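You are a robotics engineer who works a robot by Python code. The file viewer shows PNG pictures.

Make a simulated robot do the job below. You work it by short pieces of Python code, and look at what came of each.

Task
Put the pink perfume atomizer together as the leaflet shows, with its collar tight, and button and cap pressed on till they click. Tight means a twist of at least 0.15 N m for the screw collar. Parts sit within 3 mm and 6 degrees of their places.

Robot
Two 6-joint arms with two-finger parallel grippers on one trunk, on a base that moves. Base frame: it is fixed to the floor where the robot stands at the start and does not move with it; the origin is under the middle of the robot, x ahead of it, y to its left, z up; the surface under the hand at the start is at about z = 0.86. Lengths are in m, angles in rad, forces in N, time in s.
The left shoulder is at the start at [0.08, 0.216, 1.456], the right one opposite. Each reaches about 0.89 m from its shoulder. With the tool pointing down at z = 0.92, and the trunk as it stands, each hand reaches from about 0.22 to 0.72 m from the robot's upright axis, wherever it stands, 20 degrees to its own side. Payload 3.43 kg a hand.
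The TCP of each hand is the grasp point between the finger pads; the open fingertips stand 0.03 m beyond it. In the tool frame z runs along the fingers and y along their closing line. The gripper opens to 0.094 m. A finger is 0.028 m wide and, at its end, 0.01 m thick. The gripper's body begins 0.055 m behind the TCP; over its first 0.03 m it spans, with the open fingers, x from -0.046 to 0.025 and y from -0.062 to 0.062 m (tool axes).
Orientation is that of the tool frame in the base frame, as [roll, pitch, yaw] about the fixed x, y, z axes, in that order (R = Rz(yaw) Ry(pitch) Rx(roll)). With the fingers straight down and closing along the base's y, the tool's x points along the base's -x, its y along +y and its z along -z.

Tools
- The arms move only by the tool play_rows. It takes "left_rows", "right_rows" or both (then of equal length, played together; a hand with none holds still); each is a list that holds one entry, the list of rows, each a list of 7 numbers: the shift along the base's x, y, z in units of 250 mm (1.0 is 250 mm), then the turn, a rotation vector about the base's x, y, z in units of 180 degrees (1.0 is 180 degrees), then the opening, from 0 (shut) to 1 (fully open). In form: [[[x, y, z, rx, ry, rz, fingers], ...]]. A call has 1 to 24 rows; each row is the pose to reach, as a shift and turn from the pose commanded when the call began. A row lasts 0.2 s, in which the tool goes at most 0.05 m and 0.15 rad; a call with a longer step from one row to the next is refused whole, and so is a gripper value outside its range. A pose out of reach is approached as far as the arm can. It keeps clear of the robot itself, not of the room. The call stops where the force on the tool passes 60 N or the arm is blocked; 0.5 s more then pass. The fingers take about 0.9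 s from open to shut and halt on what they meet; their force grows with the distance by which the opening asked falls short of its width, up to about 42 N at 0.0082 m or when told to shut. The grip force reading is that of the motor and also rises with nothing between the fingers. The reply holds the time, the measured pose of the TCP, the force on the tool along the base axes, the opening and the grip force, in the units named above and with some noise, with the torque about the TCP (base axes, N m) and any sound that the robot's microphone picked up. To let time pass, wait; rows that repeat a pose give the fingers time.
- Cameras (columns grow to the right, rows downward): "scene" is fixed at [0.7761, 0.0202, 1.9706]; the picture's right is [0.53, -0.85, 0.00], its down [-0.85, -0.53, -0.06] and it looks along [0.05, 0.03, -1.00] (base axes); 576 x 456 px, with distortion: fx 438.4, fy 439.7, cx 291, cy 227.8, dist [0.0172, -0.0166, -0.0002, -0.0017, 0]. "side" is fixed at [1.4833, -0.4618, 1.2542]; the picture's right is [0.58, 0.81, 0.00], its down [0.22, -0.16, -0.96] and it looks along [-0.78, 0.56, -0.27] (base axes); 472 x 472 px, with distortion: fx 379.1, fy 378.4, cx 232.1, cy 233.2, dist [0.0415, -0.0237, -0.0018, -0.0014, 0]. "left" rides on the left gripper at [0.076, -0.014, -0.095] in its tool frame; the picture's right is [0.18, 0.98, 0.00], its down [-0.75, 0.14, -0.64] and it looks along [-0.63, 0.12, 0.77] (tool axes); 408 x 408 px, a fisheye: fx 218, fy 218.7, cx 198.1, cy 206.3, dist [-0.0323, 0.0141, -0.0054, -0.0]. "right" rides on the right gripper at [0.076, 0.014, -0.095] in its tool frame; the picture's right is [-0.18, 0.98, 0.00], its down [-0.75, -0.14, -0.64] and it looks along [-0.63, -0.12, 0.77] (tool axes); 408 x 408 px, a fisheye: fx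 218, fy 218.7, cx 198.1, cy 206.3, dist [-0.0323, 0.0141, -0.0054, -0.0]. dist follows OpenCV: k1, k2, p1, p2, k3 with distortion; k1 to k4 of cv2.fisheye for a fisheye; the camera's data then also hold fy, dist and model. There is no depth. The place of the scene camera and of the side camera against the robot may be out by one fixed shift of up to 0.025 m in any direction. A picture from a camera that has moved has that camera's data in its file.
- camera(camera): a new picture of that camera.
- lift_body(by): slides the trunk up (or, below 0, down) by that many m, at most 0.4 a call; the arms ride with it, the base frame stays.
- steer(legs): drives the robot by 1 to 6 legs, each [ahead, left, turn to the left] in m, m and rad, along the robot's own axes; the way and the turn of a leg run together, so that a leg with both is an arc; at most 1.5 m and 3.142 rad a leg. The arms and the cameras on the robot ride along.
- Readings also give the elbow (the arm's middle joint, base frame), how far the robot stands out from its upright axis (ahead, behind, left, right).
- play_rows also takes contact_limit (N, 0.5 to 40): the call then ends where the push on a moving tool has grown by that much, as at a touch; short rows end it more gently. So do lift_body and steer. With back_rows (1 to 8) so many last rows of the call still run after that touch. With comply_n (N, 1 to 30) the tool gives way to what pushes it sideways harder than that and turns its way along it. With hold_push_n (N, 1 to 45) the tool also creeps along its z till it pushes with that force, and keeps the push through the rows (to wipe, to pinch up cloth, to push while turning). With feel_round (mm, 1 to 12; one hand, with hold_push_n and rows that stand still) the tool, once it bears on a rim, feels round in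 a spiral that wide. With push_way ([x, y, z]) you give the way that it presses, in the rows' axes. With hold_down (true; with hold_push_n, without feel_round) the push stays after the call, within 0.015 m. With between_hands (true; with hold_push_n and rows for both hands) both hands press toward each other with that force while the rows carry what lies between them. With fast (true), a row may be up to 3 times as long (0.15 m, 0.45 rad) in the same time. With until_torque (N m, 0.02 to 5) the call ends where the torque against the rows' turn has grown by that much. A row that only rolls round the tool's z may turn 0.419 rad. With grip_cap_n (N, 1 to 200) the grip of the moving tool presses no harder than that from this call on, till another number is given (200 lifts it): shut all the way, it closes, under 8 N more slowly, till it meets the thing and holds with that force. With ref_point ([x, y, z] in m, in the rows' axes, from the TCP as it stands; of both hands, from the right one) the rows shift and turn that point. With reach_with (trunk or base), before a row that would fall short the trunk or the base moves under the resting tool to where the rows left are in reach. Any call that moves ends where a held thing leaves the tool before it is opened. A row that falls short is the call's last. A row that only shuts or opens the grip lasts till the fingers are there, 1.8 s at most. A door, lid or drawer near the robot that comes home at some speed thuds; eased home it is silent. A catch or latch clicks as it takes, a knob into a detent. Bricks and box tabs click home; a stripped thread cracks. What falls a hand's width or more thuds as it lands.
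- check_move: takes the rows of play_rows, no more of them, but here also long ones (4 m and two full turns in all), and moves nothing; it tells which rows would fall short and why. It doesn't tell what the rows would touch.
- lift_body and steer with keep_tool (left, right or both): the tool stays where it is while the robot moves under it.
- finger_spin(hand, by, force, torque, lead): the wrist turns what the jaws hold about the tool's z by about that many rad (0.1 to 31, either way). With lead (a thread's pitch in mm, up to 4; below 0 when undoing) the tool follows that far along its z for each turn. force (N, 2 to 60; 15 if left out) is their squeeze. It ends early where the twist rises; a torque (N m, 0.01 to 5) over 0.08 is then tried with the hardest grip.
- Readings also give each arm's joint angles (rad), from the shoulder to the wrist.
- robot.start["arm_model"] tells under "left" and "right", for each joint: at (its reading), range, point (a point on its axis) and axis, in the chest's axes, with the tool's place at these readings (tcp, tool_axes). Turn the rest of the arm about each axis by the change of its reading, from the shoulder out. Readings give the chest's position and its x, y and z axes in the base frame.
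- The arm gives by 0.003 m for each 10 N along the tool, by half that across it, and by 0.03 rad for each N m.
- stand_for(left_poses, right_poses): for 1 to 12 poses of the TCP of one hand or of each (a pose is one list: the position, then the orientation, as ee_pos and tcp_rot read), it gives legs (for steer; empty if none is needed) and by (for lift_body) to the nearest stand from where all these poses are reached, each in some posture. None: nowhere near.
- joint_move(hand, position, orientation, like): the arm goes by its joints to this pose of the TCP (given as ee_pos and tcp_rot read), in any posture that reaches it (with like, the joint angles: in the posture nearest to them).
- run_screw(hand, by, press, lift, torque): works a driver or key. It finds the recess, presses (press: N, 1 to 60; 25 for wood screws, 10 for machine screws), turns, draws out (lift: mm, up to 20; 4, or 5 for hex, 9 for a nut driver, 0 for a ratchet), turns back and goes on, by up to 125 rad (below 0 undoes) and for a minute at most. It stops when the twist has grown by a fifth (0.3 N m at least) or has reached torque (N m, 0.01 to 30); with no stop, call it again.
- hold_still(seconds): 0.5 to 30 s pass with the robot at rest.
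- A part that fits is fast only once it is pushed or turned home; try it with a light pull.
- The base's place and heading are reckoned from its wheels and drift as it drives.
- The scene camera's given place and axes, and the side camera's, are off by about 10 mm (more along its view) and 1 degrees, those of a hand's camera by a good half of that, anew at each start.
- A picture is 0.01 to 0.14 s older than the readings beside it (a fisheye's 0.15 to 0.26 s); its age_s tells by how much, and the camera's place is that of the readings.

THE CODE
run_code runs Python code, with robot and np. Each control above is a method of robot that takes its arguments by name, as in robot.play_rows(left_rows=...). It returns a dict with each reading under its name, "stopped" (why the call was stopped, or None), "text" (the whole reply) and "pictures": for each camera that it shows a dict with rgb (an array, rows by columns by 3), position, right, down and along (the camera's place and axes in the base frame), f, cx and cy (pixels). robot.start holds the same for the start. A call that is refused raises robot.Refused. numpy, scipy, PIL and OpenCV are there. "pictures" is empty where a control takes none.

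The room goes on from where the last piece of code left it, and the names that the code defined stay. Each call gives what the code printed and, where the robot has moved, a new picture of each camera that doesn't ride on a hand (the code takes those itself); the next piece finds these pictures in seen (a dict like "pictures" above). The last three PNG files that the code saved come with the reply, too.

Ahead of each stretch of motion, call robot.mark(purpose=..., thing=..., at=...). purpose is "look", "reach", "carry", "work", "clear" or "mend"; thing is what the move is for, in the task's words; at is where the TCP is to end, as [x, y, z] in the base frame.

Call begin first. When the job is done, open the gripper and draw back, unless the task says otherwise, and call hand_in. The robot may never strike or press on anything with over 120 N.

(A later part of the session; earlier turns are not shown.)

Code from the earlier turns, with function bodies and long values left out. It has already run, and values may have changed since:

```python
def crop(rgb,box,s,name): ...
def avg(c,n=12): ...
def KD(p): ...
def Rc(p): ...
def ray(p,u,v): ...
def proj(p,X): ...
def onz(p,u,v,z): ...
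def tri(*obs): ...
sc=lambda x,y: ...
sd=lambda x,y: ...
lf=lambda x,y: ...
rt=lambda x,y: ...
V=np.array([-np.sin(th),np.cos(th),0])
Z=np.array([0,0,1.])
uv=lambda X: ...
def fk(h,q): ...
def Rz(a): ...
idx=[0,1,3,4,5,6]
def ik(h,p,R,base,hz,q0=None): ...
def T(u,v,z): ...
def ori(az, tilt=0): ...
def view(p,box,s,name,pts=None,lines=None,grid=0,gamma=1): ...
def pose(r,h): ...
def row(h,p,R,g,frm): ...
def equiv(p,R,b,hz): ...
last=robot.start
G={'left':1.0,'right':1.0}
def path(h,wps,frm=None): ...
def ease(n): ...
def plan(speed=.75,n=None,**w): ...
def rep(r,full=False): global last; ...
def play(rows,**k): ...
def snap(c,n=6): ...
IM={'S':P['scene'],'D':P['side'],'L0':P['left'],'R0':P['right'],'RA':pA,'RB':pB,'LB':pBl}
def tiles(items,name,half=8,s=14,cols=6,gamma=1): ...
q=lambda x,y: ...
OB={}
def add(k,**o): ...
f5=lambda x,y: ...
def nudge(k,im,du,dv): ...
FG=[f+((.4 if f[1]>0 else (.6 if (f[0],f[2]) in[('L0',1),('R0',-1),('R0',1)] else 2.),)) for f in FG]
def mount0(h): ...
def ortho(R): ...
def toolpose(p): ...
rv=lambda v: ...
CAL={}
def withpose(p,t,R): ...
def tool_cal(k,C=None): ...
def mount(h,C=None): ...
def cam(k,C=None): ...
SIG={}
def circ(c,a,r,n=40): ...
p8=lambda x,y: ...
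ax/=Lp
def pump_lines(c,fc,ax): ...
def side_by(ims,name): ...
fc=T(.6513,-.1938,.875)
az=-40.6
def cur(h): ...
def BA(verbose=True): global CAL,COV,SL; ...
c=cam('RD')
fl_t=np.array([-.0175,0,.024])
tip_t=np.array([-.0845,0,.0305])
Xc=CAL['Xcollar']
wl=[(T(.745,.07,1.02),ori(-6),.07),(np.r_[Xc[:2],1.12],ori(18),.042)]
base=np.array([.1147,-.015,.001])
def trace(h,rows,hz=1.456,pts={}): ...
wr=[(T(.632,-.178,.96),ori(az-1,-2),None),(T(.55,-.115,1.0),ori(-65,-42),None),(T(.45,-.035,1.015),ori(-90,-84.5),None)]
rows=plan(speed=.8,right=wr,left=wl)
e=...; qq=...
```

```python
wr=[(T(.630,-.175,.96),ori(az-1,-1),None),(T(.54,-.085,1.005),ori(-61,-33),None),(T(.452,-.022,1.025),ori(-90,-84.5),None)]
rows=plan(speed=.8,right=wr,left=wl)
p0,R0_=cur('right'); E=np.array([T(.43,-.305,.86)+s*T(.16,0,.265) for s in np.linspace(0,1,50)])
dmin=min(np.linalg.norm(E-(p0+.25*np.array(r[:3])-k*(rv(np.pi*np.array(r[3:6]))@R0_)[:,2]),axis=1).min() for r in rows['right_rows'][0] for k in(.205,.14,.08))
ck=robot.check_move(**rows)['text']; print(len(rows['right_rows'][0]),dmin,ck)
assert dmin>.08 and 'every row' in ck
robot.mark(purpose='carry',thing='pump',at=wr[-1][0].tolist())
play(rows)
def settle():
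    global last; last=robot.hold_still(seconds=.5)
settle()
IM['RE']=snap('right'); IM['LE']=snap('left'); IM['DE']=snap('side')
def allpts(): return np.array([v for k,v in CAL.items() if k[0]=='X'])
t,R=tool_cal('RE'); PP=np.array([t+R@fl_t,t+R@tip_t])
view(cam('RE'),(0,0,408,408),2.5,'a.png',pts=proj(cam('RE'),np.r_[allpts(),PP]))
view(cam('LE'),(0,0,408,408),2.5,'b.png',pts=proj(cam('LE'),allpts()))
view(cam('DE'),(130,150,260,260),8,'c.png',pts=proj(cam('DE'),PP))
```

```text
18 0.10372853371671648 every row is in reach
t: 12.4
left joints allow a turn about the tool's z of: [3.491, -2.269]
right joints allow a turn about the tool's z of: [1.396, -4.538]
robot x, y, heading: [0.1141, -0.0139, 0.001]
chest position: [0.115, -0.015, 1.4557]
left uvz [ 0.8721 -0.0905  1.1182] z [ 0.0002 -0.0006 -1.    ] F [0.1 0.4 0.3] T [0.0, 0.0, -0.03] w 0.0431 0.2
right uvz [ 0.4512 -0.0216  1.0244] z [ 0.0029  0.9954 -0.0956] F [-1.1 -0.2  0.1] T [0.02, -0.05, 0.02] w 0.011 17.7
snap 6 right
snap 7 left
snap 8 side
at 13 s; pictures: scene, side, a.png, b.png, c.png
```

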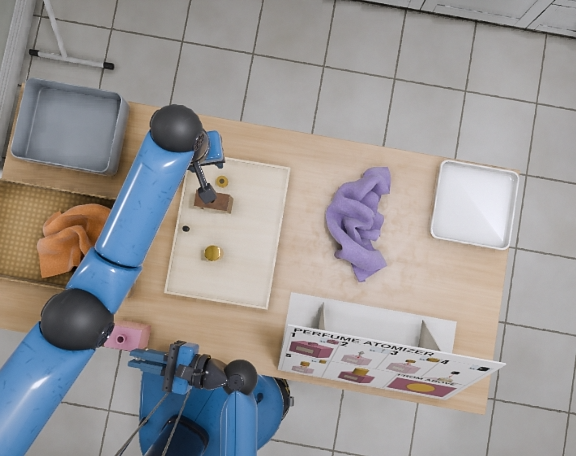

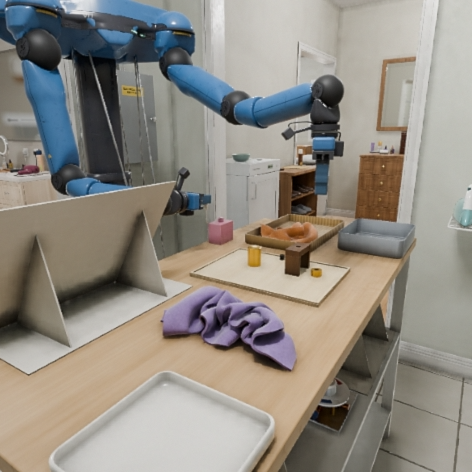

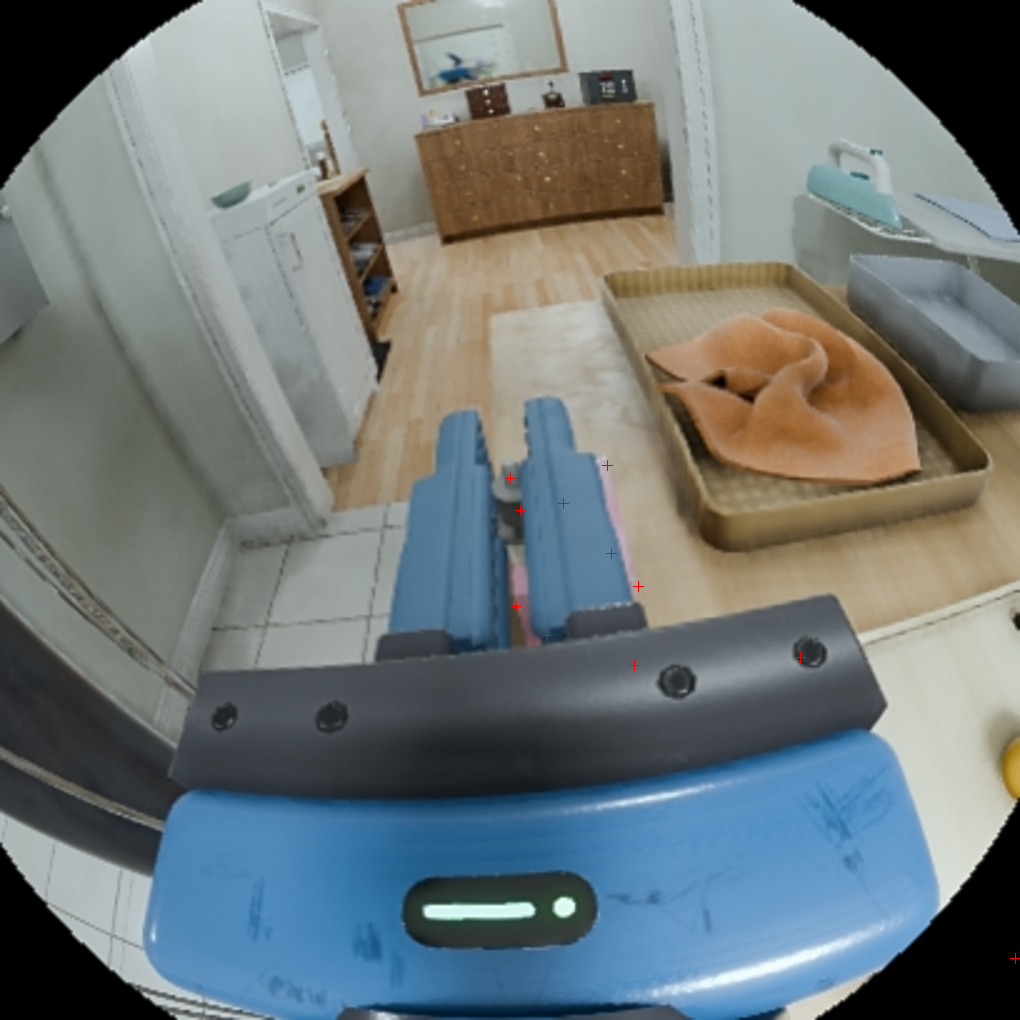

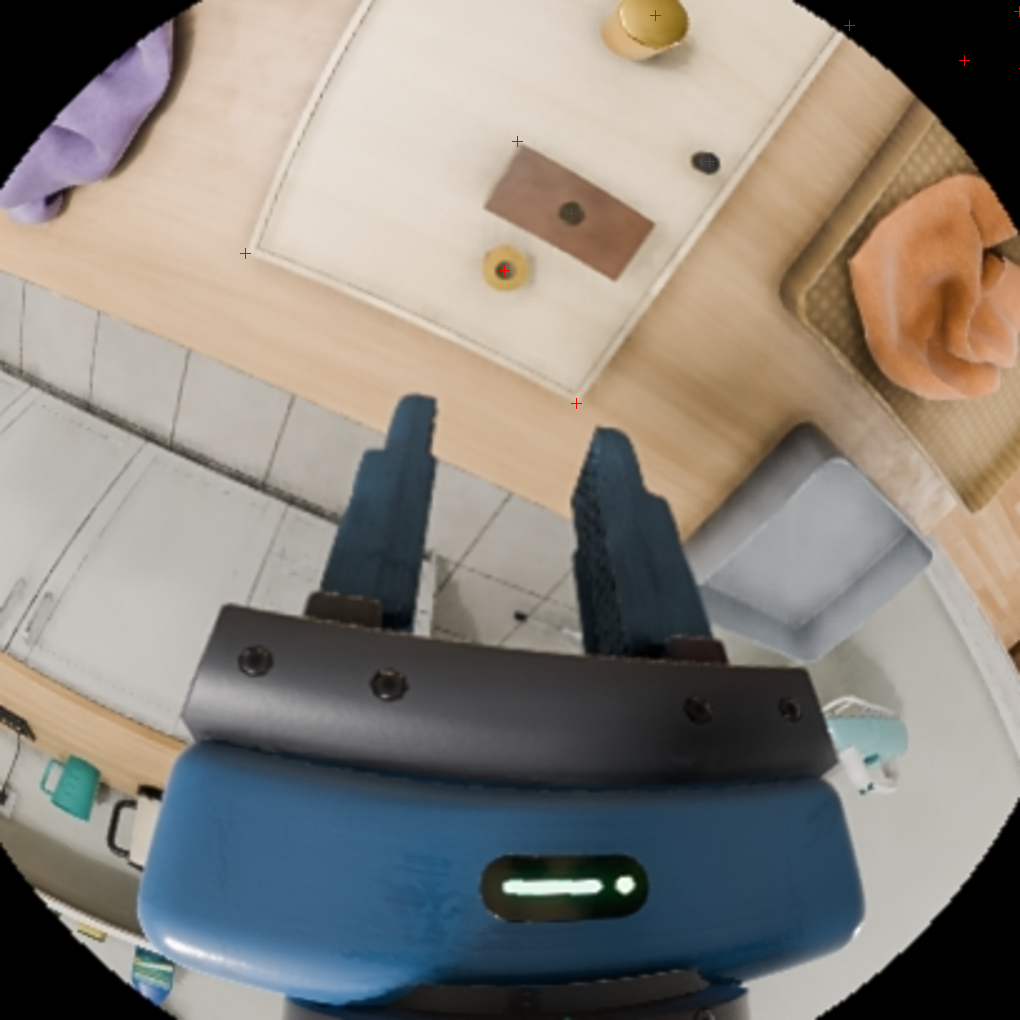

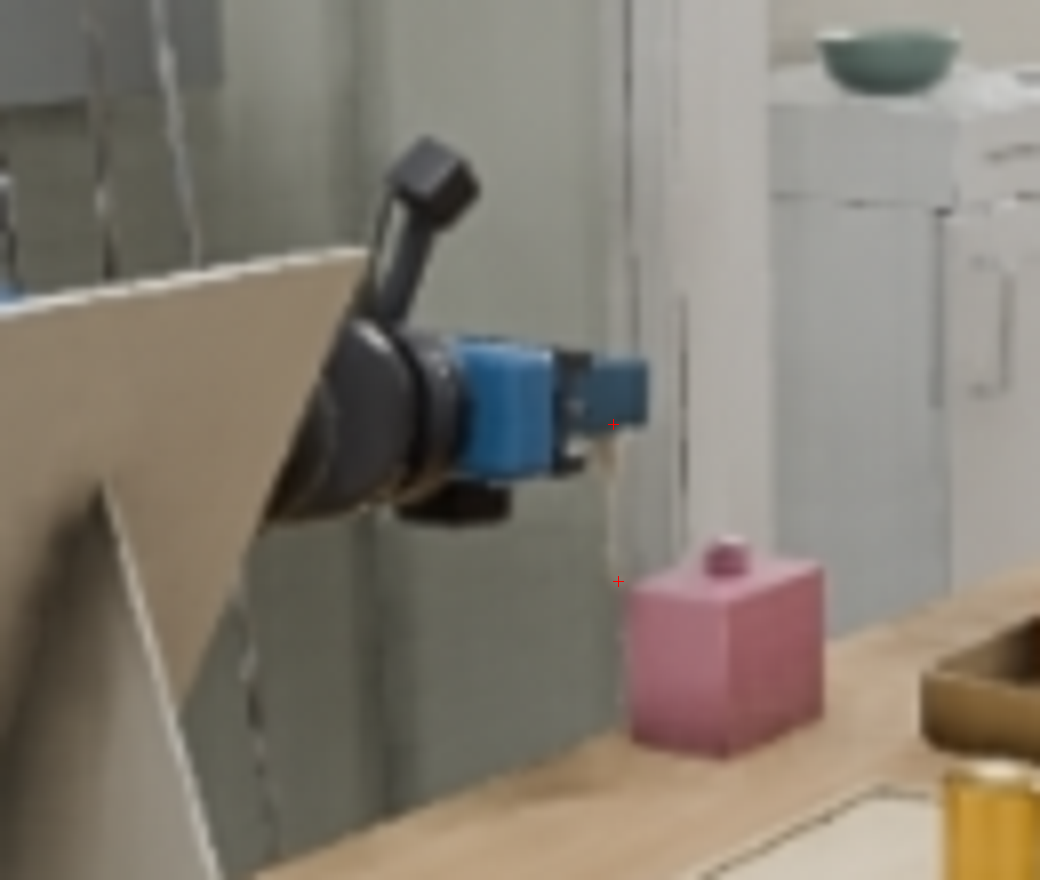

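```python
robot.mark(purpose='reach',thing='collar',at=[float(Xc[0]),float(Xc[1]),.898])
rep(robot.lift_body(by=-.18,keep_tool='right'))
settle()
IM['LF']=snap('left')
view(cam('LF'),(0,0,408,408),2.5,'a.png',pts=proj(cam('LF'),allpts()))
add('collar',LE=q(505.5,270.5)); add('standhole',LE=q(571,213)); add('trayFR',LE=q(249,252)); add('trayFL',LE=q(577,403)); add('button',LE=q(709,163))
tiles([('LE',k,OB[k]['LE']) for k in OB if 'LE' in OB[k]],'b.png')
view(cam('LF'),(140,90,290,220),8,'c.png',pts=proj(cam('LF'),allpts()))
```

```text
t: 16.2
robot x, y, heading: [0.1141, -0.0139, 0.001]
chest position: [0.1154, -0.0152, 1.2768]
left uvz [ 0.8723 -0.0909  0.9391] z [ 0.0002 -0.0006 -1.    ] F [-0.5 -0.2 -0.6] T [-0.03, 0.03, -0.03] w 0.0431 0.1
right uvz [ 0.4511 -0.0221  1.0244] z [ 0.0019  0.9953 -0.0966] F [ 0.4 -0.4 -0.2] T [-0.04, 0.01, -0.01] w 0.011 17.8
snap 9 left
at 17 s; pictures: scene, side, a.png, b.png, c.png
```

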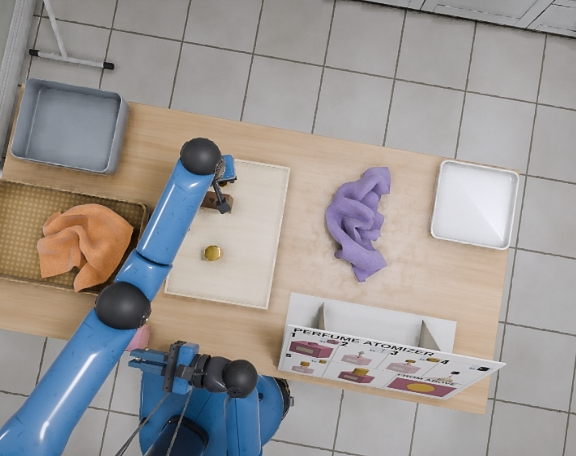

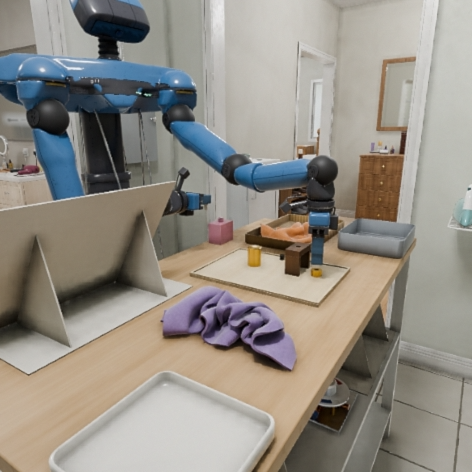

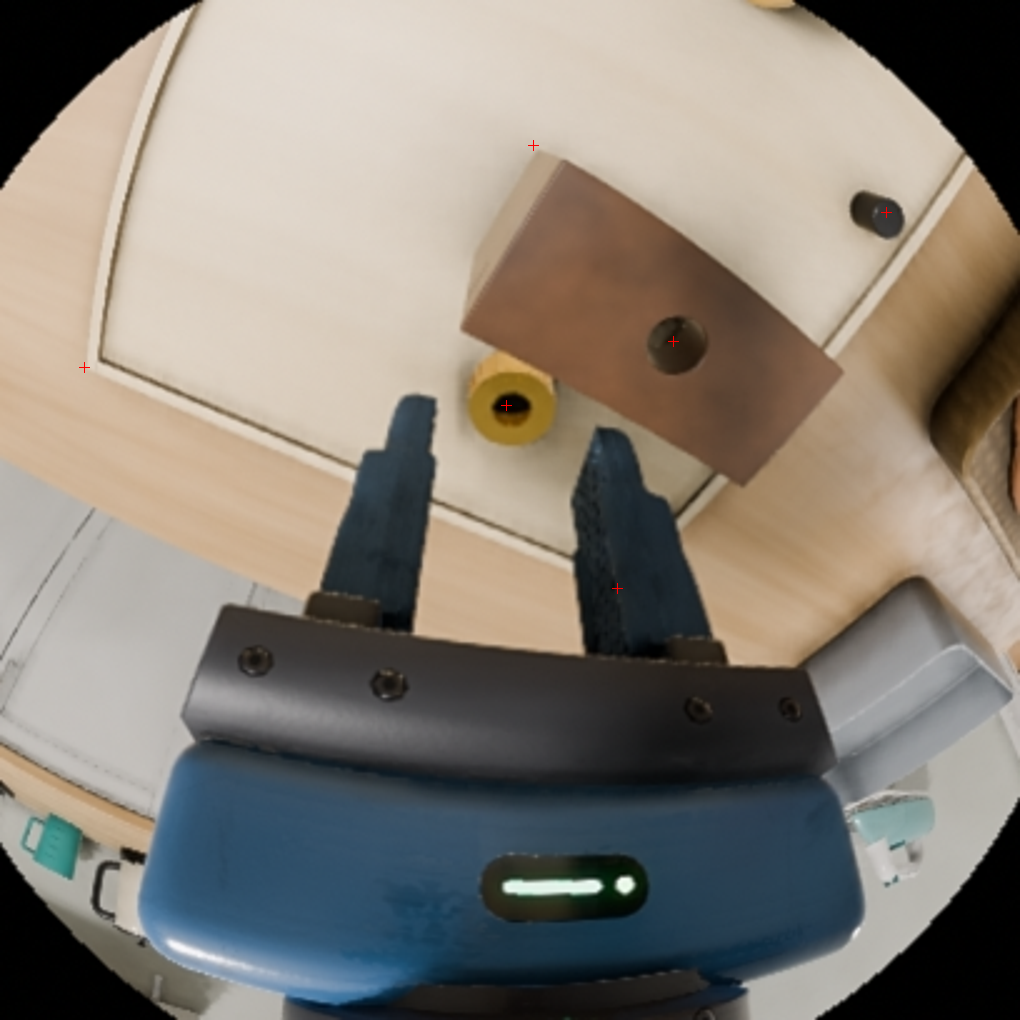

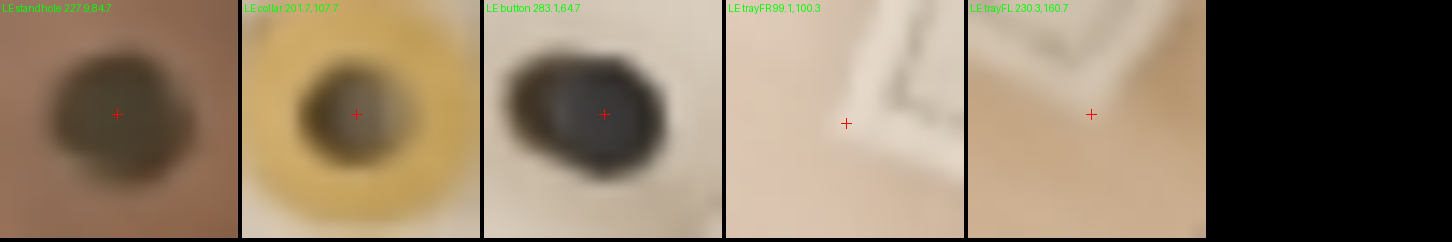

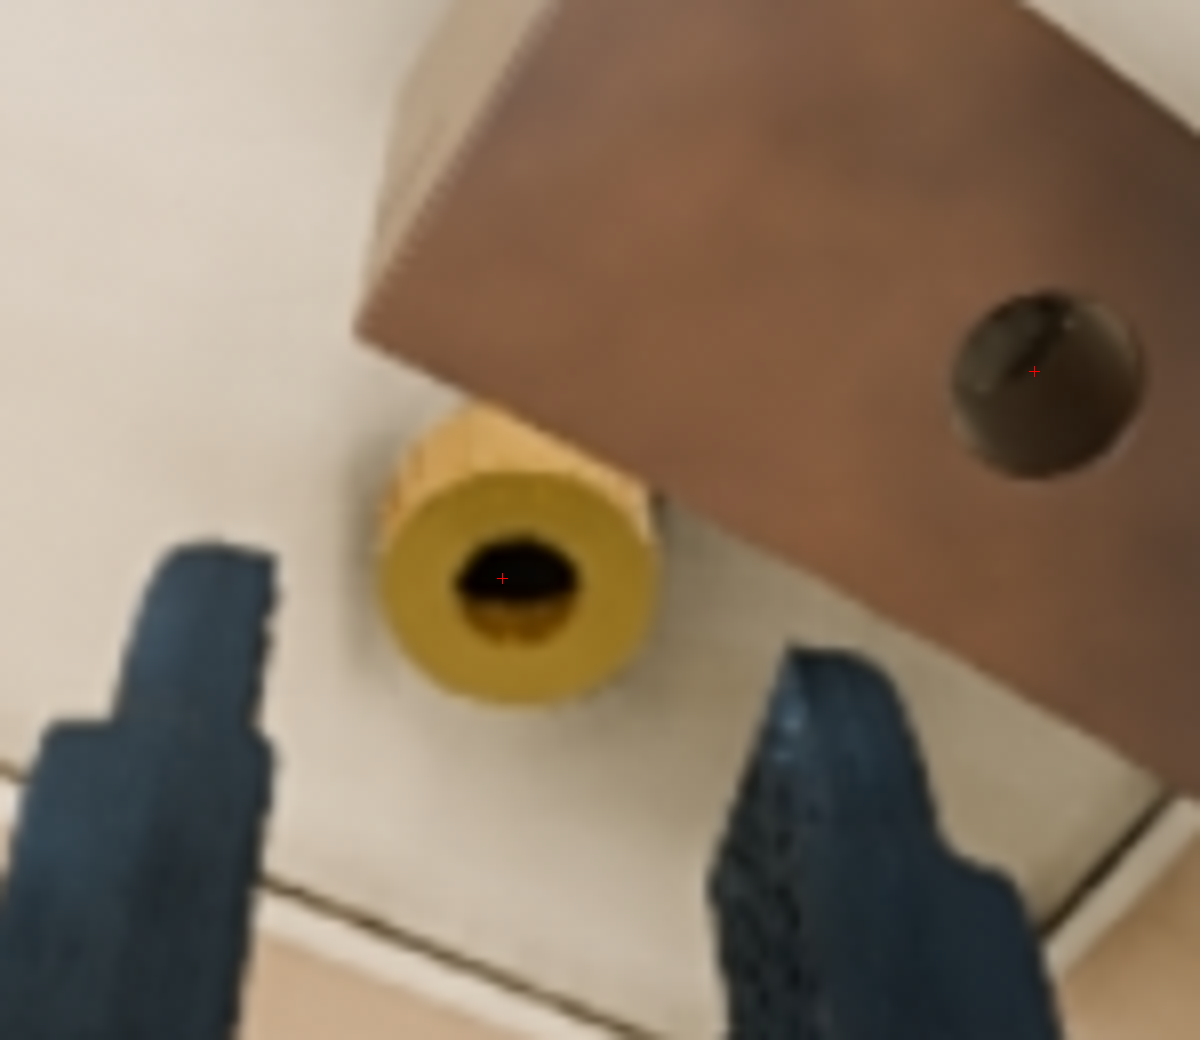

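```python
c8=lambda x,y:(140+x/8-.5,90+y/8-.5)
nudge('standhole','LE',.3,.3); nudge('collar','LE',.2,0); nudge('trayFR','LE',-.9,.6); nudge('trayFL','LE',.3,.5); nudge('button','LE',.1,.3)
add('collar',LF=c8(518,591)); add('standhole',LF=c8(1047,385)); add('trayFR',LF=q(85,367)); add('button',LF=q(887,218)); add('standfoot',LF=q(539,150))
add('st1',LF=c8(352,332),LE=q(484,207),S=sc(699,272)[1:],RB=q(884,611),D=sd(838,403)[1:])
add('st2',LF=q(564,159),LE=q(522,144),S=sc(686,356)[1:],D=sd(739,386)[1:])
add('st3',LF=q(845,372),LE=q(656,225),S=sc(518,330)[1:],RB=q(993,458),RA=q(939,628))
add('st4',LF=q(744,487),LE=q(617,281),S=sc(531,246)[1:],RB=q(1005,508),RA=q(949,654))
add('captop',LE=q(653,17)); SIG[('captop','LE')]=1.5
FG+= [('LF',1,-1,.0431,c8(279,553),.4),('LF',1,1,.0431,c8(788,643),.4),('LF',-1,1,.0431,c8(704,888),.6)]
tiles([(im,k,OB[k][im]) for k in['st1','st2','st3','st4'] for im in OB[k]]+[('LF',k,OB[k]['LF']) for k in['trayFR','button','standfoot']],'a.png')
BA()
t,R=tool_cal('LF'); print('collar in tool',R.T@(CAL['Xcollar']-t))
c=cam('LF'); Xc=CAL['Xcollar']
view(c,(175,130,235,190),16,'b.png',lines=[proj(c,circ(Xc,Z,.0135)),proj(c,circ(Xc,Z,.0065)),proj(c,circ(Xc-.018*Z,Z,.0135))])
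```

```text
D captop(0.2,1.0)
LE captop(1.1,-0.2)
RA st3(0.3,0.8)
S leafc(-0.7,0.5)
left [ 6.6 -4.3 -2.9  4.2 -7.4 -6. ] [0.6 0.5 0.9 2.7 3.  2.3]
right [ 2.8 -3.4 -0.6 -5.3  4.6  2.2] [0.6 0.5 0.9 2.7 3.6 2.4]
scene [ -4.8   0.1   1.1  -7.6 -12.7  -6.6] [8.5 8.7 7.4 6.9 6.1 2.8]
side [-0.4 -8.6 -2.4 -8.8  3.7  2.4] [7.7 8.3 7.5 4.2 2.8 3.3]
shift [-5.2 -8.5 -1.2] [7.5 8.  7.2]
drift [-1.5  0.3 -0.5] [1.2 1.6 2.4]
fing [0.5 0.1 0.6] [0.2 0.5 0.2]
armoff [ 0.  -1.  -0.1] [0.7 0.8 0.7]
imL0 [-0.1 -0.1  0.3 -0.8 -0.5 -0.4] 
imLB [ 1.9  0.2 -0.6  2.7  0.4  1. ] 
imLE [ 0.   0.2  0.2 -0.   0.1 -0.6] 
imLF [-0.  -0.4 -0.2 -0.  -0.   1. ] 
imR0 [ 0.1  0.1  0.2  0.9 -0.4 -0.6] 
imRA [-0.2  0.1  0.1 -2.9  1.4  3.2] 
imRB [ 1.2 -0.4 -1.  -1.6  1.5  0.1] 
imRC [-0.1  0.3  0.2  0.1  0.3  0.4] 
Xneck [0.4661 0.064  0.9432] [1.2 1.3 1.3]
Xcaptop [ 0.693  -0.104   0.9183] [0.8 0.6 1.1]
Xstandhole [ 0.8166 -0.0841  0.9357] [0.8 0.7 1.1]
Xcollar [ 0.8722 -0.0903  0.8828] [0.9 0.8 1.3]
Xbutton [ 0.7416 -0.0216  0.8791] [0.8 0.8 1.2]
Xtubetip [ 0.7027 -0.2373  0.8685] [1.  0.8 1.4]
XtrayNL [0.5769 0.0045 0.8688] [0.9 0.9 1.1]
XtrayNR [ 0.5771 -0.2556  0.8689] [0.7 0.8 1.1]
XtrayFR [ 0.9371 -0.2538  0.8689] [1.2 0.9 1.1]
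XtrayFL [0.9358 0.0051 0.869 ] [1.1 1.1 1.1]
Xb1 [0.4405 0.0236 0.9276] [1.5 1.4 1.3]
Xb2 [0.4921 0.0246 0.9276] [1.1 1.2 1.3]
Xb3 [0.4919 0.1021 0.9277] [1.2 1.2 1.3]
Xb2low [0.4913 0.0247 0.8583] [1.1 1.4 1.6]
Xb4 [0.4413 0.1037 0.9276] [1.2 1.3 1.3]
Xb3low [0.491  0.1025 0.8577] [1.2 1.2 1.9]
Xflange [ 0.6527 -0.1949  0.874 ] [1.5 0.9 2.3]
Xleafc [ 0.6272 -0.3042  0.8617] [1.7 2.4 2.5]
Xstandfoot [ 0.7971 -0.1237  0.8669] [0.9 0.7 1.2]
Xst1 [ 0.8365 -0.1236  0.935 ] [0.9 0.7 1.2]
Xst2 [ 0.7972 -0.1235  0.9334] [0.8 0.7 1.7]
Xst3 [ 0.7967 -0.0438  0.9341] [0.8 0.8 1.1]
Xst4 [ 0.8358 -0.0444  0.9354] [0.9 0.8 1.1]
collar in tool [-0.0003  0.0016  0.0563]
at 17 s; pictures: a.png, b.png
```

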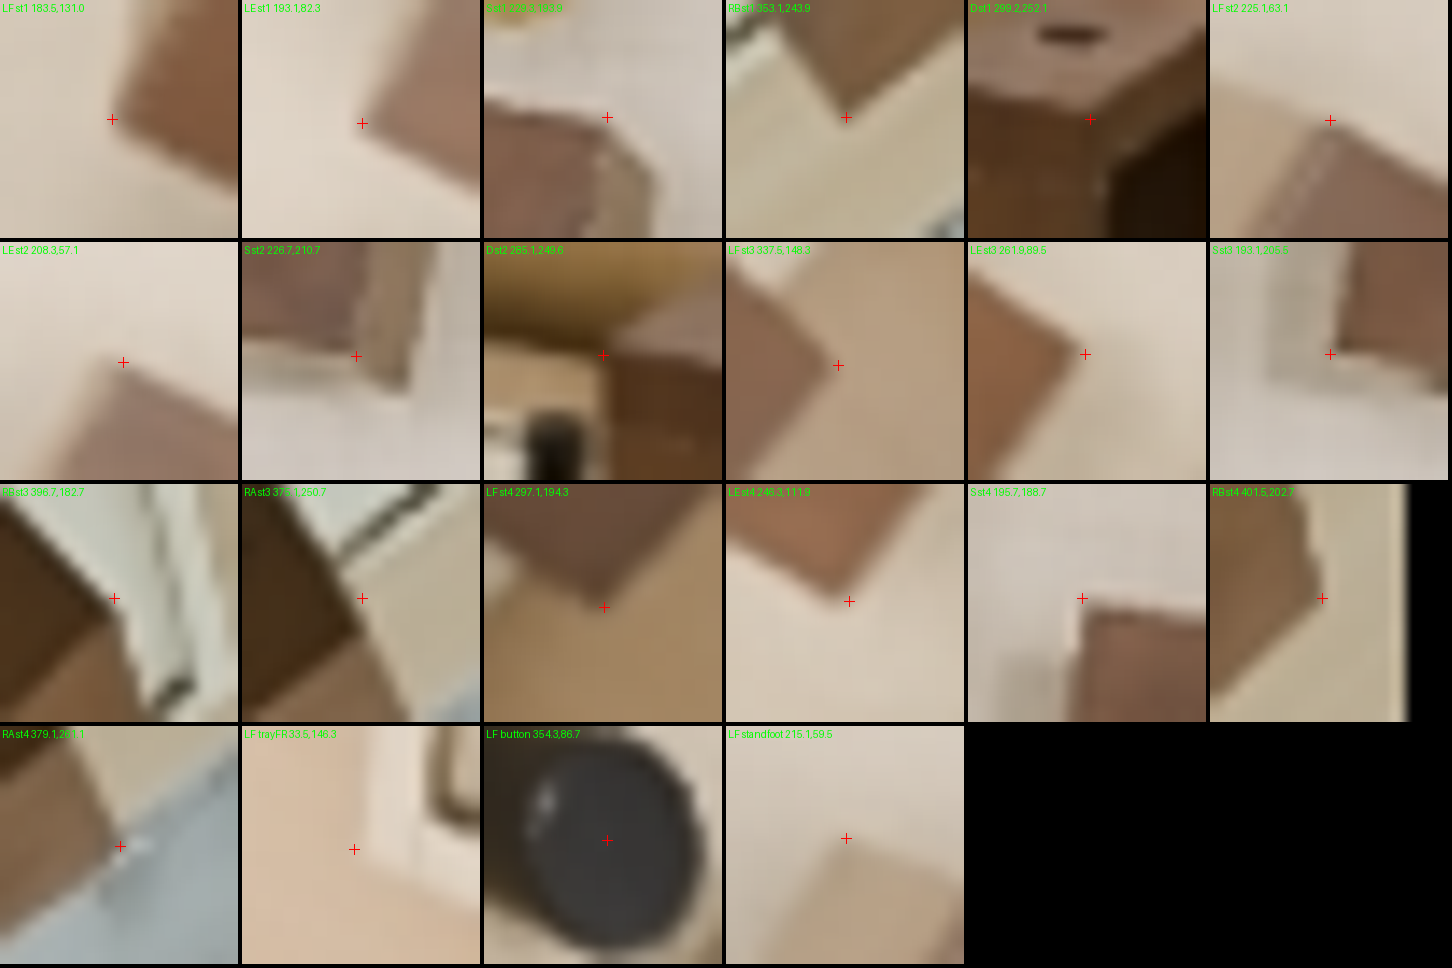

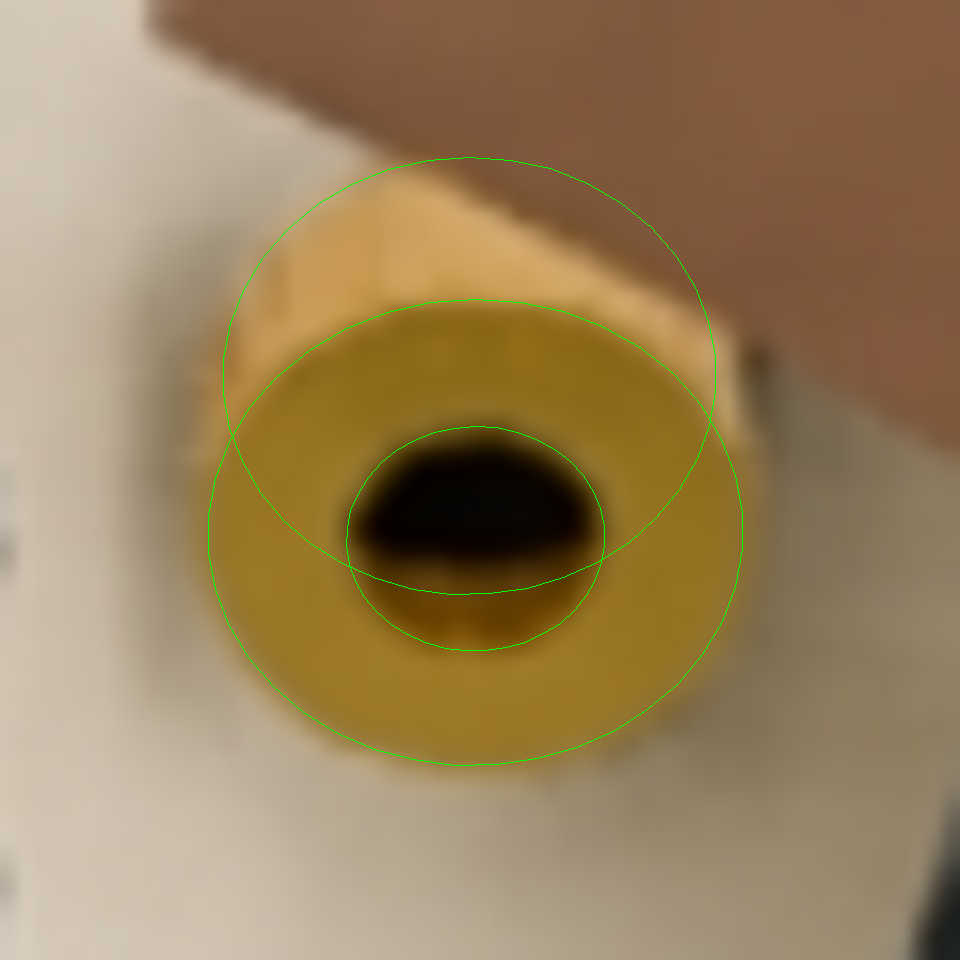

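```python
def rel(h,d,w=None,rot=(0,0,0),n=4,first=None):
    # relative move; 'first' is a part of the shift that is made in the first half
    g0=G[h]; g1=g0 if w is None else w/.094; e=ease(n); out=[]
    for s in e:
        dd=np.array(d)*s+(0 if first is None else np.array(first)*min(1,2*s))
        out.append([*(dd/.25),*(np.array(rot)*s/np.pi),g0+(g1-g0)*s])
    return {h+'_rows':[out]}
t,R=tool_cal('LF')
rows=rel('left',-.040*Z,w=.039,n=5,first=R@np.array([-.0006,.0016,0]))
print(robot.check_move(**rows)['text'])
play(rows)
assert last['stopped'] is None
play(dict(left_rows=[[[0,0,0,0,0,0,0]]]),grip_cap_n=20)
IM['LG']=snap('left'); c=cam('LG')
view(c,(150,140,260,230),10,'a.png',lines=[proj(c,circ(Xc,Z,.0142)),proj(c,circ(Xc,Z,.0065))],gamma=.7)
view(c,(0,0,408,408),2.5,'b.png',pts=proj(c,allpts()))
```

```text
every row is in reach
t: 18.1
left joints allow a turn about the tool's z of: [3.491, -2.269]
robot x, y, heading: [0.1141, -0.0139, 0.001]
chest position: [0.1153, -0.0152, 1.2768]
left uvz [ 0.8733 -0.0888  0.8992] z [-0.0017 -0.0012 -1.    ] F [-0.4 -0.2 -0.4] T [0.03, 0.0, -0.02] w 0.0401 0.1
right uvz [ 0.4511 -0.0221  1.0239] z [ 0.0039  0.9954 -0.0956] F [ 0.7 -0.9 -0.5] T [0.02, 0.0, -0.05] w 0.011 17.9
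t: 19.9
left joints allow a turn about the tool's z of: [3.491, -2.269]
robot x, y, heading: [0.1141, -0.0139, 0.001]
chest position: [0.1154, -0.0152, 1.2768]
left uvz [ 0.8727 -0.0884  0.899 ] z [-0.0017 -0.0012 -1.    ] F [ 1.1 -0.3  0.4] T [0.02, 0.0, -0.01] w 0.0264 16.6
right uvz [ 0.4526 -0.0218  1.024 ] z [ 0.0029  0.9956 -0.0937] F [-0.6  0.8 -0.2] T [-0.04, 0.01, -0.01] w 0.011 17.7
snap 10 left
at 20 s; pictures: scene, side, a.png, b.png
```

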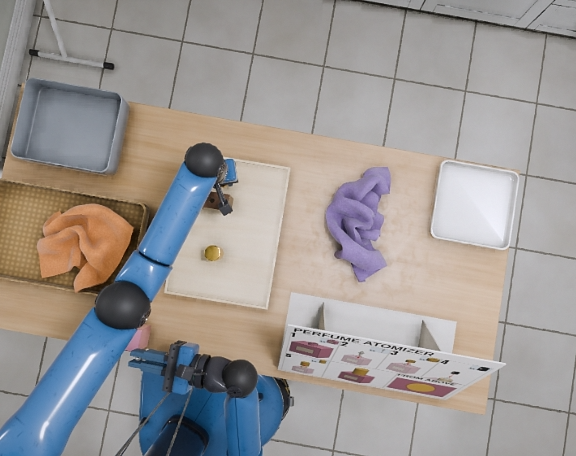

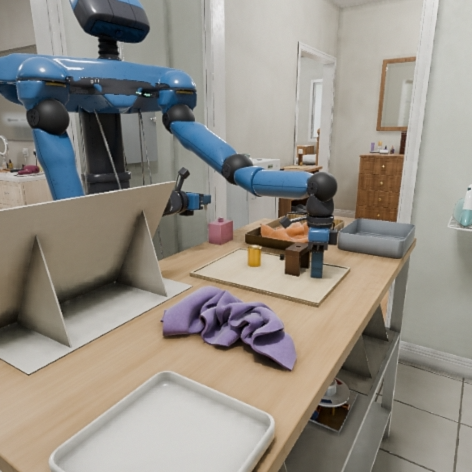

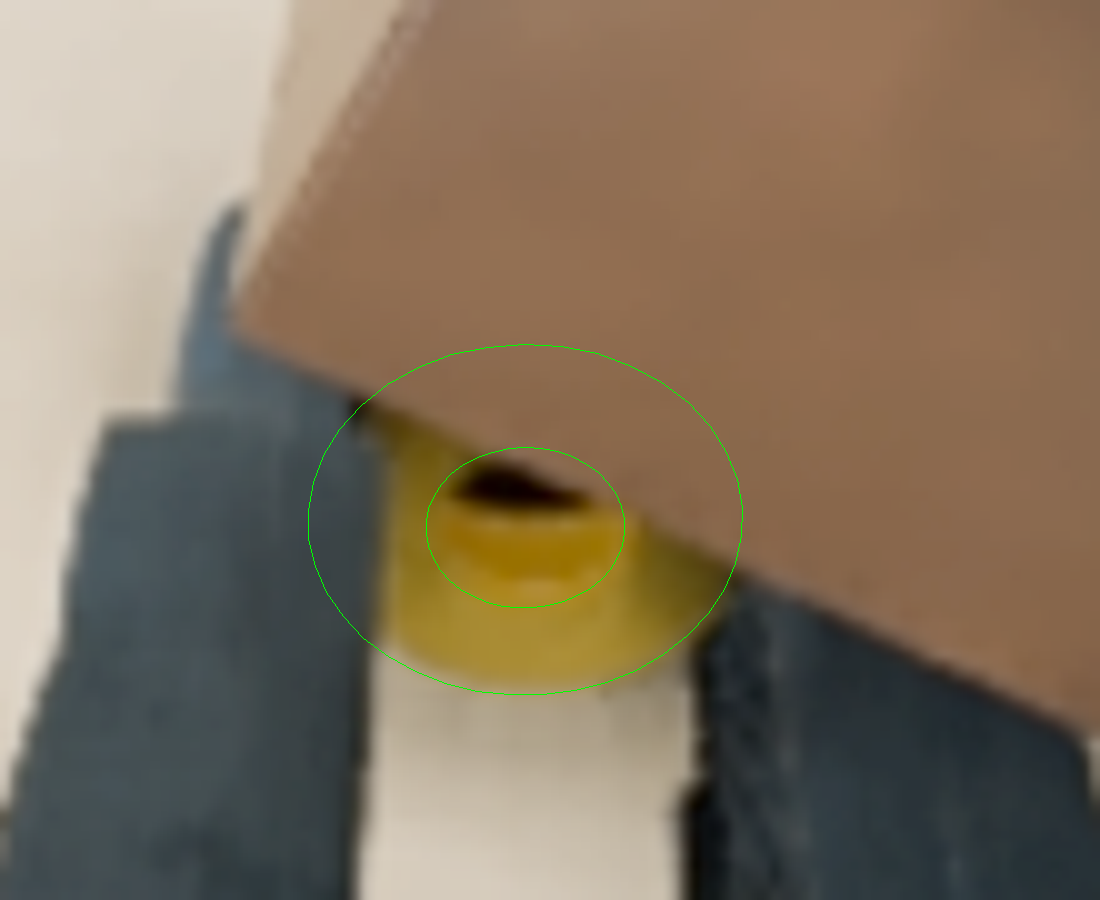

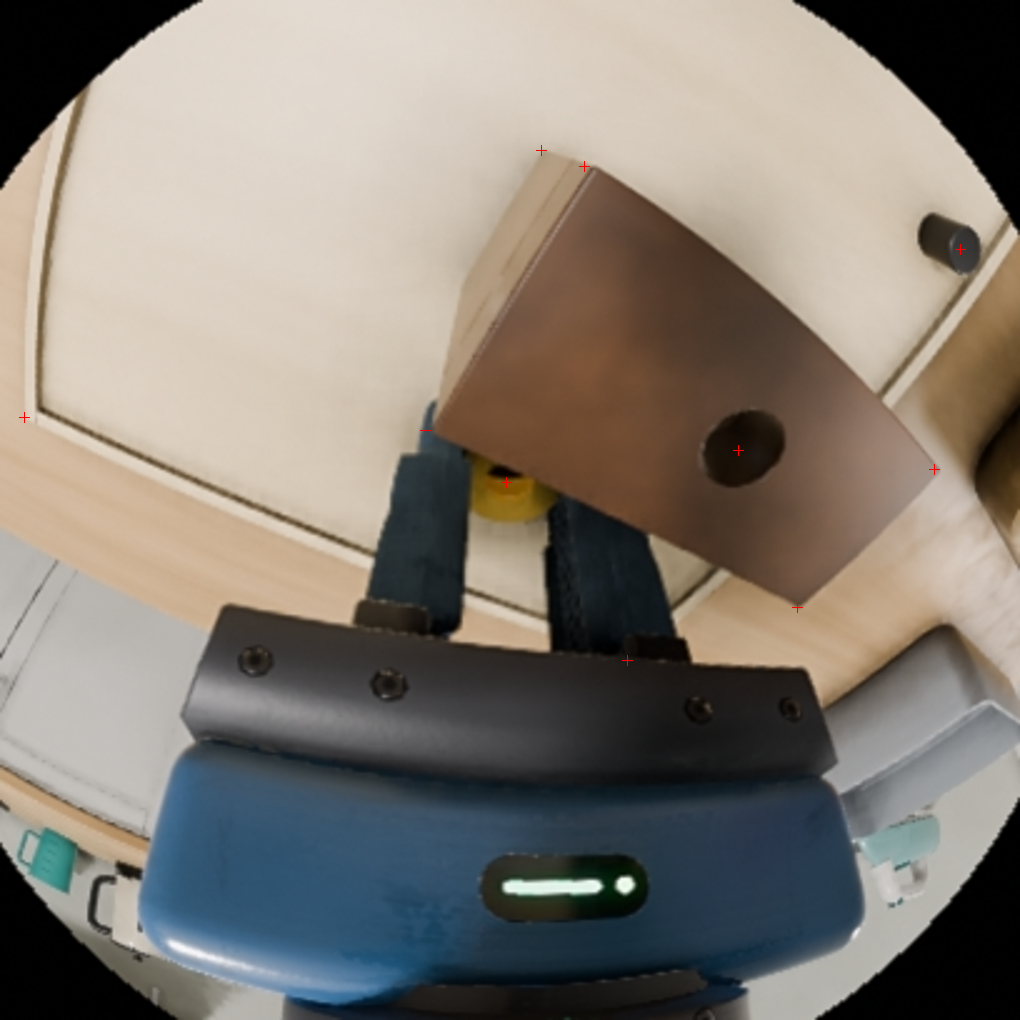

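```python
Xn=CAL['Xneck']; wait=T(.44,.165,.985)
robot.mark(purpose='carry',thing='collar',at=wait.tolist())
rep(robot.lift_body(by=.222,keep_tool='right'))
assert last['stopped'] is None and last['left_grip_width']>.02
Rins=ori(-90,-84.5); pin=Xn+.007*Z-Rins@tip_t
rows=plan(speed=.8,left=[(T(.60,.135,1.015),ori(20),None),(wait,ori(20),None)],right=[(pin-.04*V,Rins,None),(pin,Rins,None)])
ck=robot.check_move(**rows)['text']; print(len(rows['left_rows'][0]),uv(pin),ck)
assert 'every row' in ck
robot.mark(purpose='carry',thing='pump',at=pin.tolist())
play(rows); settle()
IM['LH']=snap('left'); IM['RH']=snap('right'); IM['DH']=snap('side')
t,R=tool_cal('RH'); PP=np.array([t+R@fl_t,t+R@tip_t]); c=cam('LH')
view(c,(0,0,408,408),2.5,'a.png',pts=proj(c,np.r_[allpts(),PP]))
def around(c,X,hw,hh=None):
    u,v=proj(c,X)[0].round().astype(int); hh=hh or hw; return (u-hw,v-hh,u+hw,v+hh)
bx=around(c,Xn+.025*Z,70); print(bx)
view(c,bx,8,'b.png',pts=proj(c,np.r_[allpts(),PP]))
view(cam('DH'),(190,170,260,250),12,'c.png',pts=proj(cam('DH'),PP))
```

```text
t: 23.6
robot x, y, heading: [0.1141, -0.0139, 0.001]
chest position: [0.1142, -0.0147, 1.4977]
left uvz [ 0.8723 -0.0881  1.1211] z [-0.0024  0.0009 -1.    ] F [ 0.1  0.7 -0.5] T [-0.02, 0.0, 0.01] w 0.0264 16.4
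right uvz [ 0.4515 -0.0219  1.0247] z [ 0.0059  0.9954 -0.0956] F [ 0.5 -0.5  0.5] T [-0.02, -0.03, 0.03] w 0.011 17.4
16 [0.4661 0.0417 1.0372] left hand would fall short: row 14, 15, 16 (row 14: the arm would meet the robot's body; short by 0.012 m and 0.0 rad; no clear posture reaches the last pose from here; it does with the base 0.0 m ahead and 0.1 to the left; it does with the tool turned by [0.384, 0.349, 0.0] rad about the base axes; with reach_with the robot looks for a place from which the rows are in reach)
Traceback (most recent call last):
  File "code23", line 9, in <module>
    assert 'every row' in ck
           ^^^^^^^^^^^^^^^^^
AssertionError
at 24 s; pictures: scene, side
```

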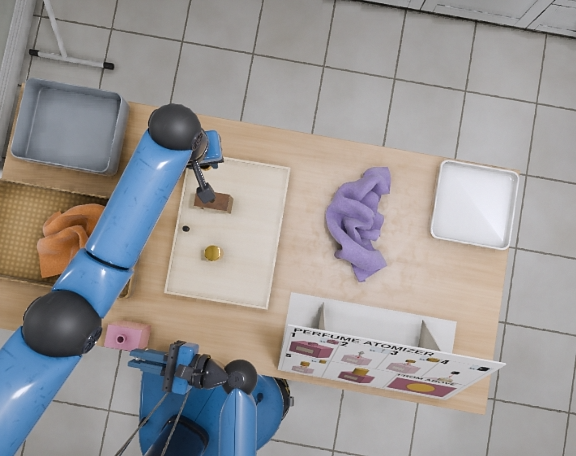

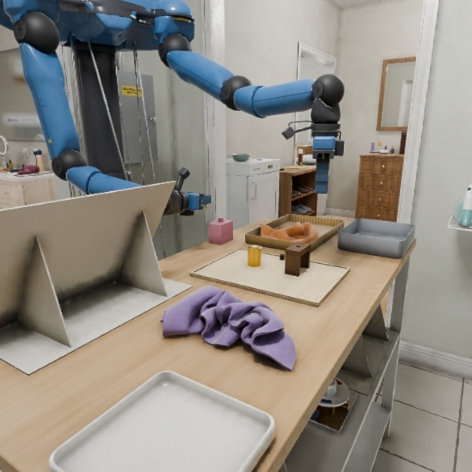

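```python
for w_ in [(.455,.155,.98),(.465,.155,.98),(.475,.155,.98),(.465,.145,.98),(.455,.145,.98)]:
    wait=T(*w_)
    rows=plan(speed=.8,left=[(T(.61,.125,1.015),ori(20),None),(wait,ori(20),None)],right=[(pin-.04*V,Rins,None),(pin,Rins,None)])
    print(w_,robot.check_move(**rows)['text'][:150])
```

```text
(0.455, 0.155, 0.98) left hand would fall short: row 14, 15 (row 14: the arm would meet the robot's body; short by 0.024 m and 0.0 rad; no clear posture reaches the last p
(0.465, 0.155, 0.98) left hand would fall short: row 14, 15 (row 14: the arm would meet the robot's body; short by 0.015 m and 0.0 rad; no clear posture reaches the last p
(0.475, 0.155, 0.98) left hand would fall short: row 14, 15 (row 14: the arm would meet the robot's body; short by 0.006 m and 0.0 rad; no clear posture reaches the last p
(0.465, 0.145, 0.98) left hand would fall short: row 14, 15 (row 14: the arm would meet the robot's body; short by 0.011 m and 0.0 rad; no clear posture reaches the last p
(0.455, 0.145, 0.98) left hand would fall short: row 14, 15 (row 14: the arm would meet the robot's body; short by 0.022 m and 0.0 rad; no clear posture reaches the last p
at 24 s; pictures: scene, side
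```

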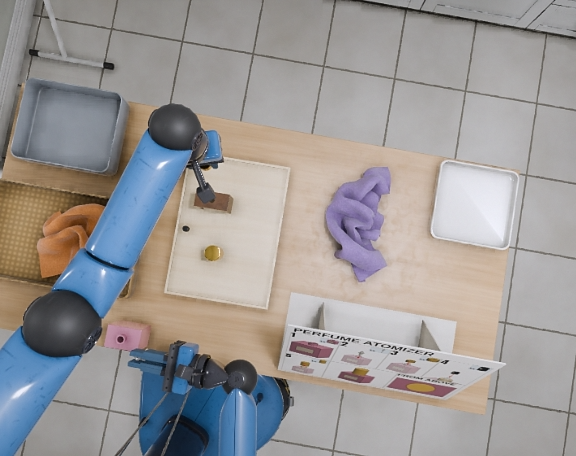

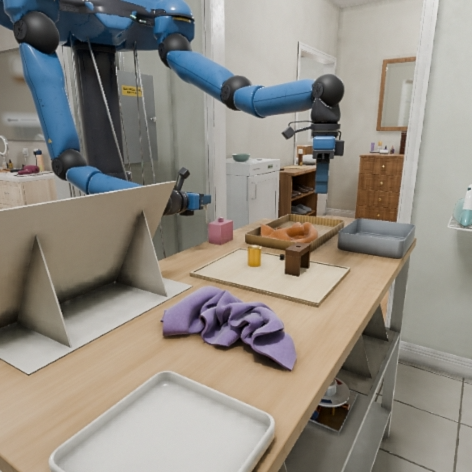

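```python
for w_ in [(.485,.155,.98),(.49,.15,.98),(.475,.155,1.01),(.465,.155,1.02)]:
    wait=T(*w_)
    rows=plan(speed=.8,left=[(T(.61,.125,1.015),ori(20),None),(wait,ori(20),None)],right=[(pin-.04*V,Rins,None),(pin,Rins,None)])
    print(w_,robot.check_move(**rows)['text'][:120])
cl,cr=cur('left'),cur('right')
hold=T(.466,.022,.907); Rh=ori(-90,-74)
for seq in [[(1.0,20),(.955,20),(.955,-60),(.955,-160)],[(1.0,20),(1.03,20),(.95,20),(.955,80)],[(1.0,20),(.94,0)]]:
    L=[row('left',T(.61,.125,1.015),ori(20),0,cl),row('left',T(.49,.15,.98),ori(20),0,cl)]+[row('left',np.r_[Xn[:2],z],ori(a),0,cl) for z,a in seq]
    print(seq,robot.check_move(left_rows=[L],right_rows=[[row('right',hold,Rh,.55,cr)]*len(L)])['text'])
```

```text
(0.485, 0.155, 0.98) left hand would fall short: row 14 (row 14: the arm would meet the robot's body; short by 0.011 m and 0.0 rad; no clear 
(0.49, 0.15, 0.98) left hand would fall short: row 14 (row 14: the arm would meet the robot's body; short by 0.004 m and 0.0 rad; the last 
(0.475, 0.155, 1.01) left hand would fall short: row 15 (row 15: the arm would meet the robot's body; short by 0.015 m and 0.0 rad; no clear 
(0.465, 0.155, 1.02) left hand would fall short: row 14, 15 (row 14: the arm would meet the robot's body; short by 0.009 m and 0.0 rad; no cl
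[(1.0, 20), (0.955, 20), (0.955, -60), (0.955, -160)] left hand would fall short: row 2 (row 2: the arm would meet the robot's body; short by 0.005 m and 0.0 rad; another posture of the arm reaches the last pose; with reach_with the robot looks for a place from which the rows are in reach)
[(1.0, 20), (1.03, 20), (0.95, 20), (0.955, 80)] left hand would fall short: row 2 (row 2: the arm would meet the robot's body; short by 0.005 m and 0.0 rad; another posture of the arm reaches the last pose; with reach_with the robot looks for a place from which the rows are in reach)
[(1.0, 20), (0.94, 0)] left hand would fall short: row 2 (row 2: the arm would meet the robot's body; short by 0.005 m and 0.0 rad; another posture of the arm reaches the last pose; with reach_with the robot looks for a place from which the rows are in reach)
at 24 s; pictures: scene, side
```

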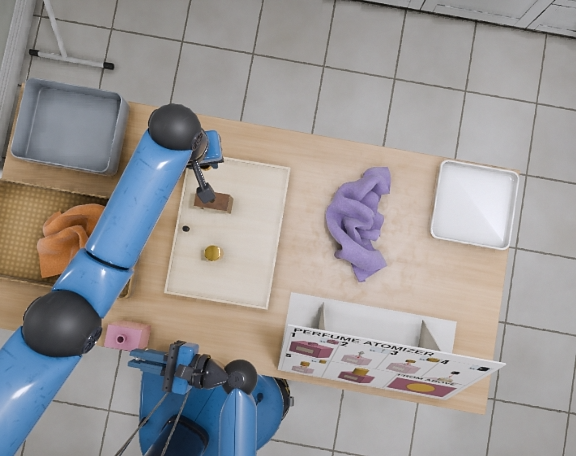

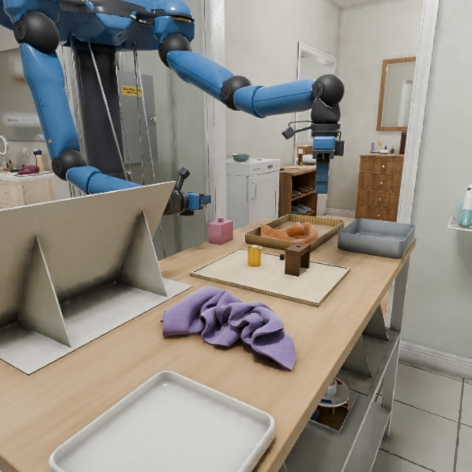

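```python
for seq in [[(1.0,20),(.955,20),(.955,-60),(.955,-160)],[(1.0,20),(1.03,20),(.95,20),(.955,80)],[(1.0,20),(.94,0)]]:
    L=[row('left',T(.61,.125,1.015),ori(20),0,cl),row('left',T(.51,.15,.98),ori(20),0,cl)]+[row('left',np.r_[Xn[:2],z],ori(a),0,cl) for z,a in seq]
    print(seq,robot.check_move(left_rows=[L],right_rows=[[row('right',hold,Rh,.55,cr)]*len(L)])['text'][:200])
for v_ in [.064,.1,.15]:
  for z_ in [.95,1.0]:
    L=[row('left',T(.61,.125,1.015),ori(20),0,cl),row('left',T(.52,v_,z_),ori(20),0,cl),row('left',T(.40,v_,z_),ori(20),0,cl)]
    print(v_,z_,robot.check_move(left_rows=[L],right_rows=[[row('right',hold,Rh,.55,cr)]*len(L)])['text'][:120])
```

```text
[(1.0, 20), (0.955, 20), (0.955, -60), (0.955, -160)] every row is in reach
[(1.0, 20), (1.03, 20), (0.95, 20), (0.955, 80)] every row is in reach
[(1.0, 20), (0.94, 0)] every row is in reach
0.064 0.95 every row is in reach
0.064 1.0 every row is in reach
0.1 0.95 left hand would fall short: row 3 (row 3: the arm would meet the robot's body; short by 0.03 m and 0.0 rad; no clear pos
0.1 1.0 left hand would fall short: row 3 (row 3: the arm would meet the robot's body; short by 0.026 m and 0.0 rad; no clear po
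0.15 0.95 left hand would fall short: row 3 (row 3: the arm would meet the robot's body; short by 0.097 m and 0.0 rad; no clear po
0.15 1.0 left hand would fall short: row 3 (row 3: the arm would meet the robot's body; short by 0.093 m and 0.0 rad; no clear po
at 24 s; pictures: scene, side
```

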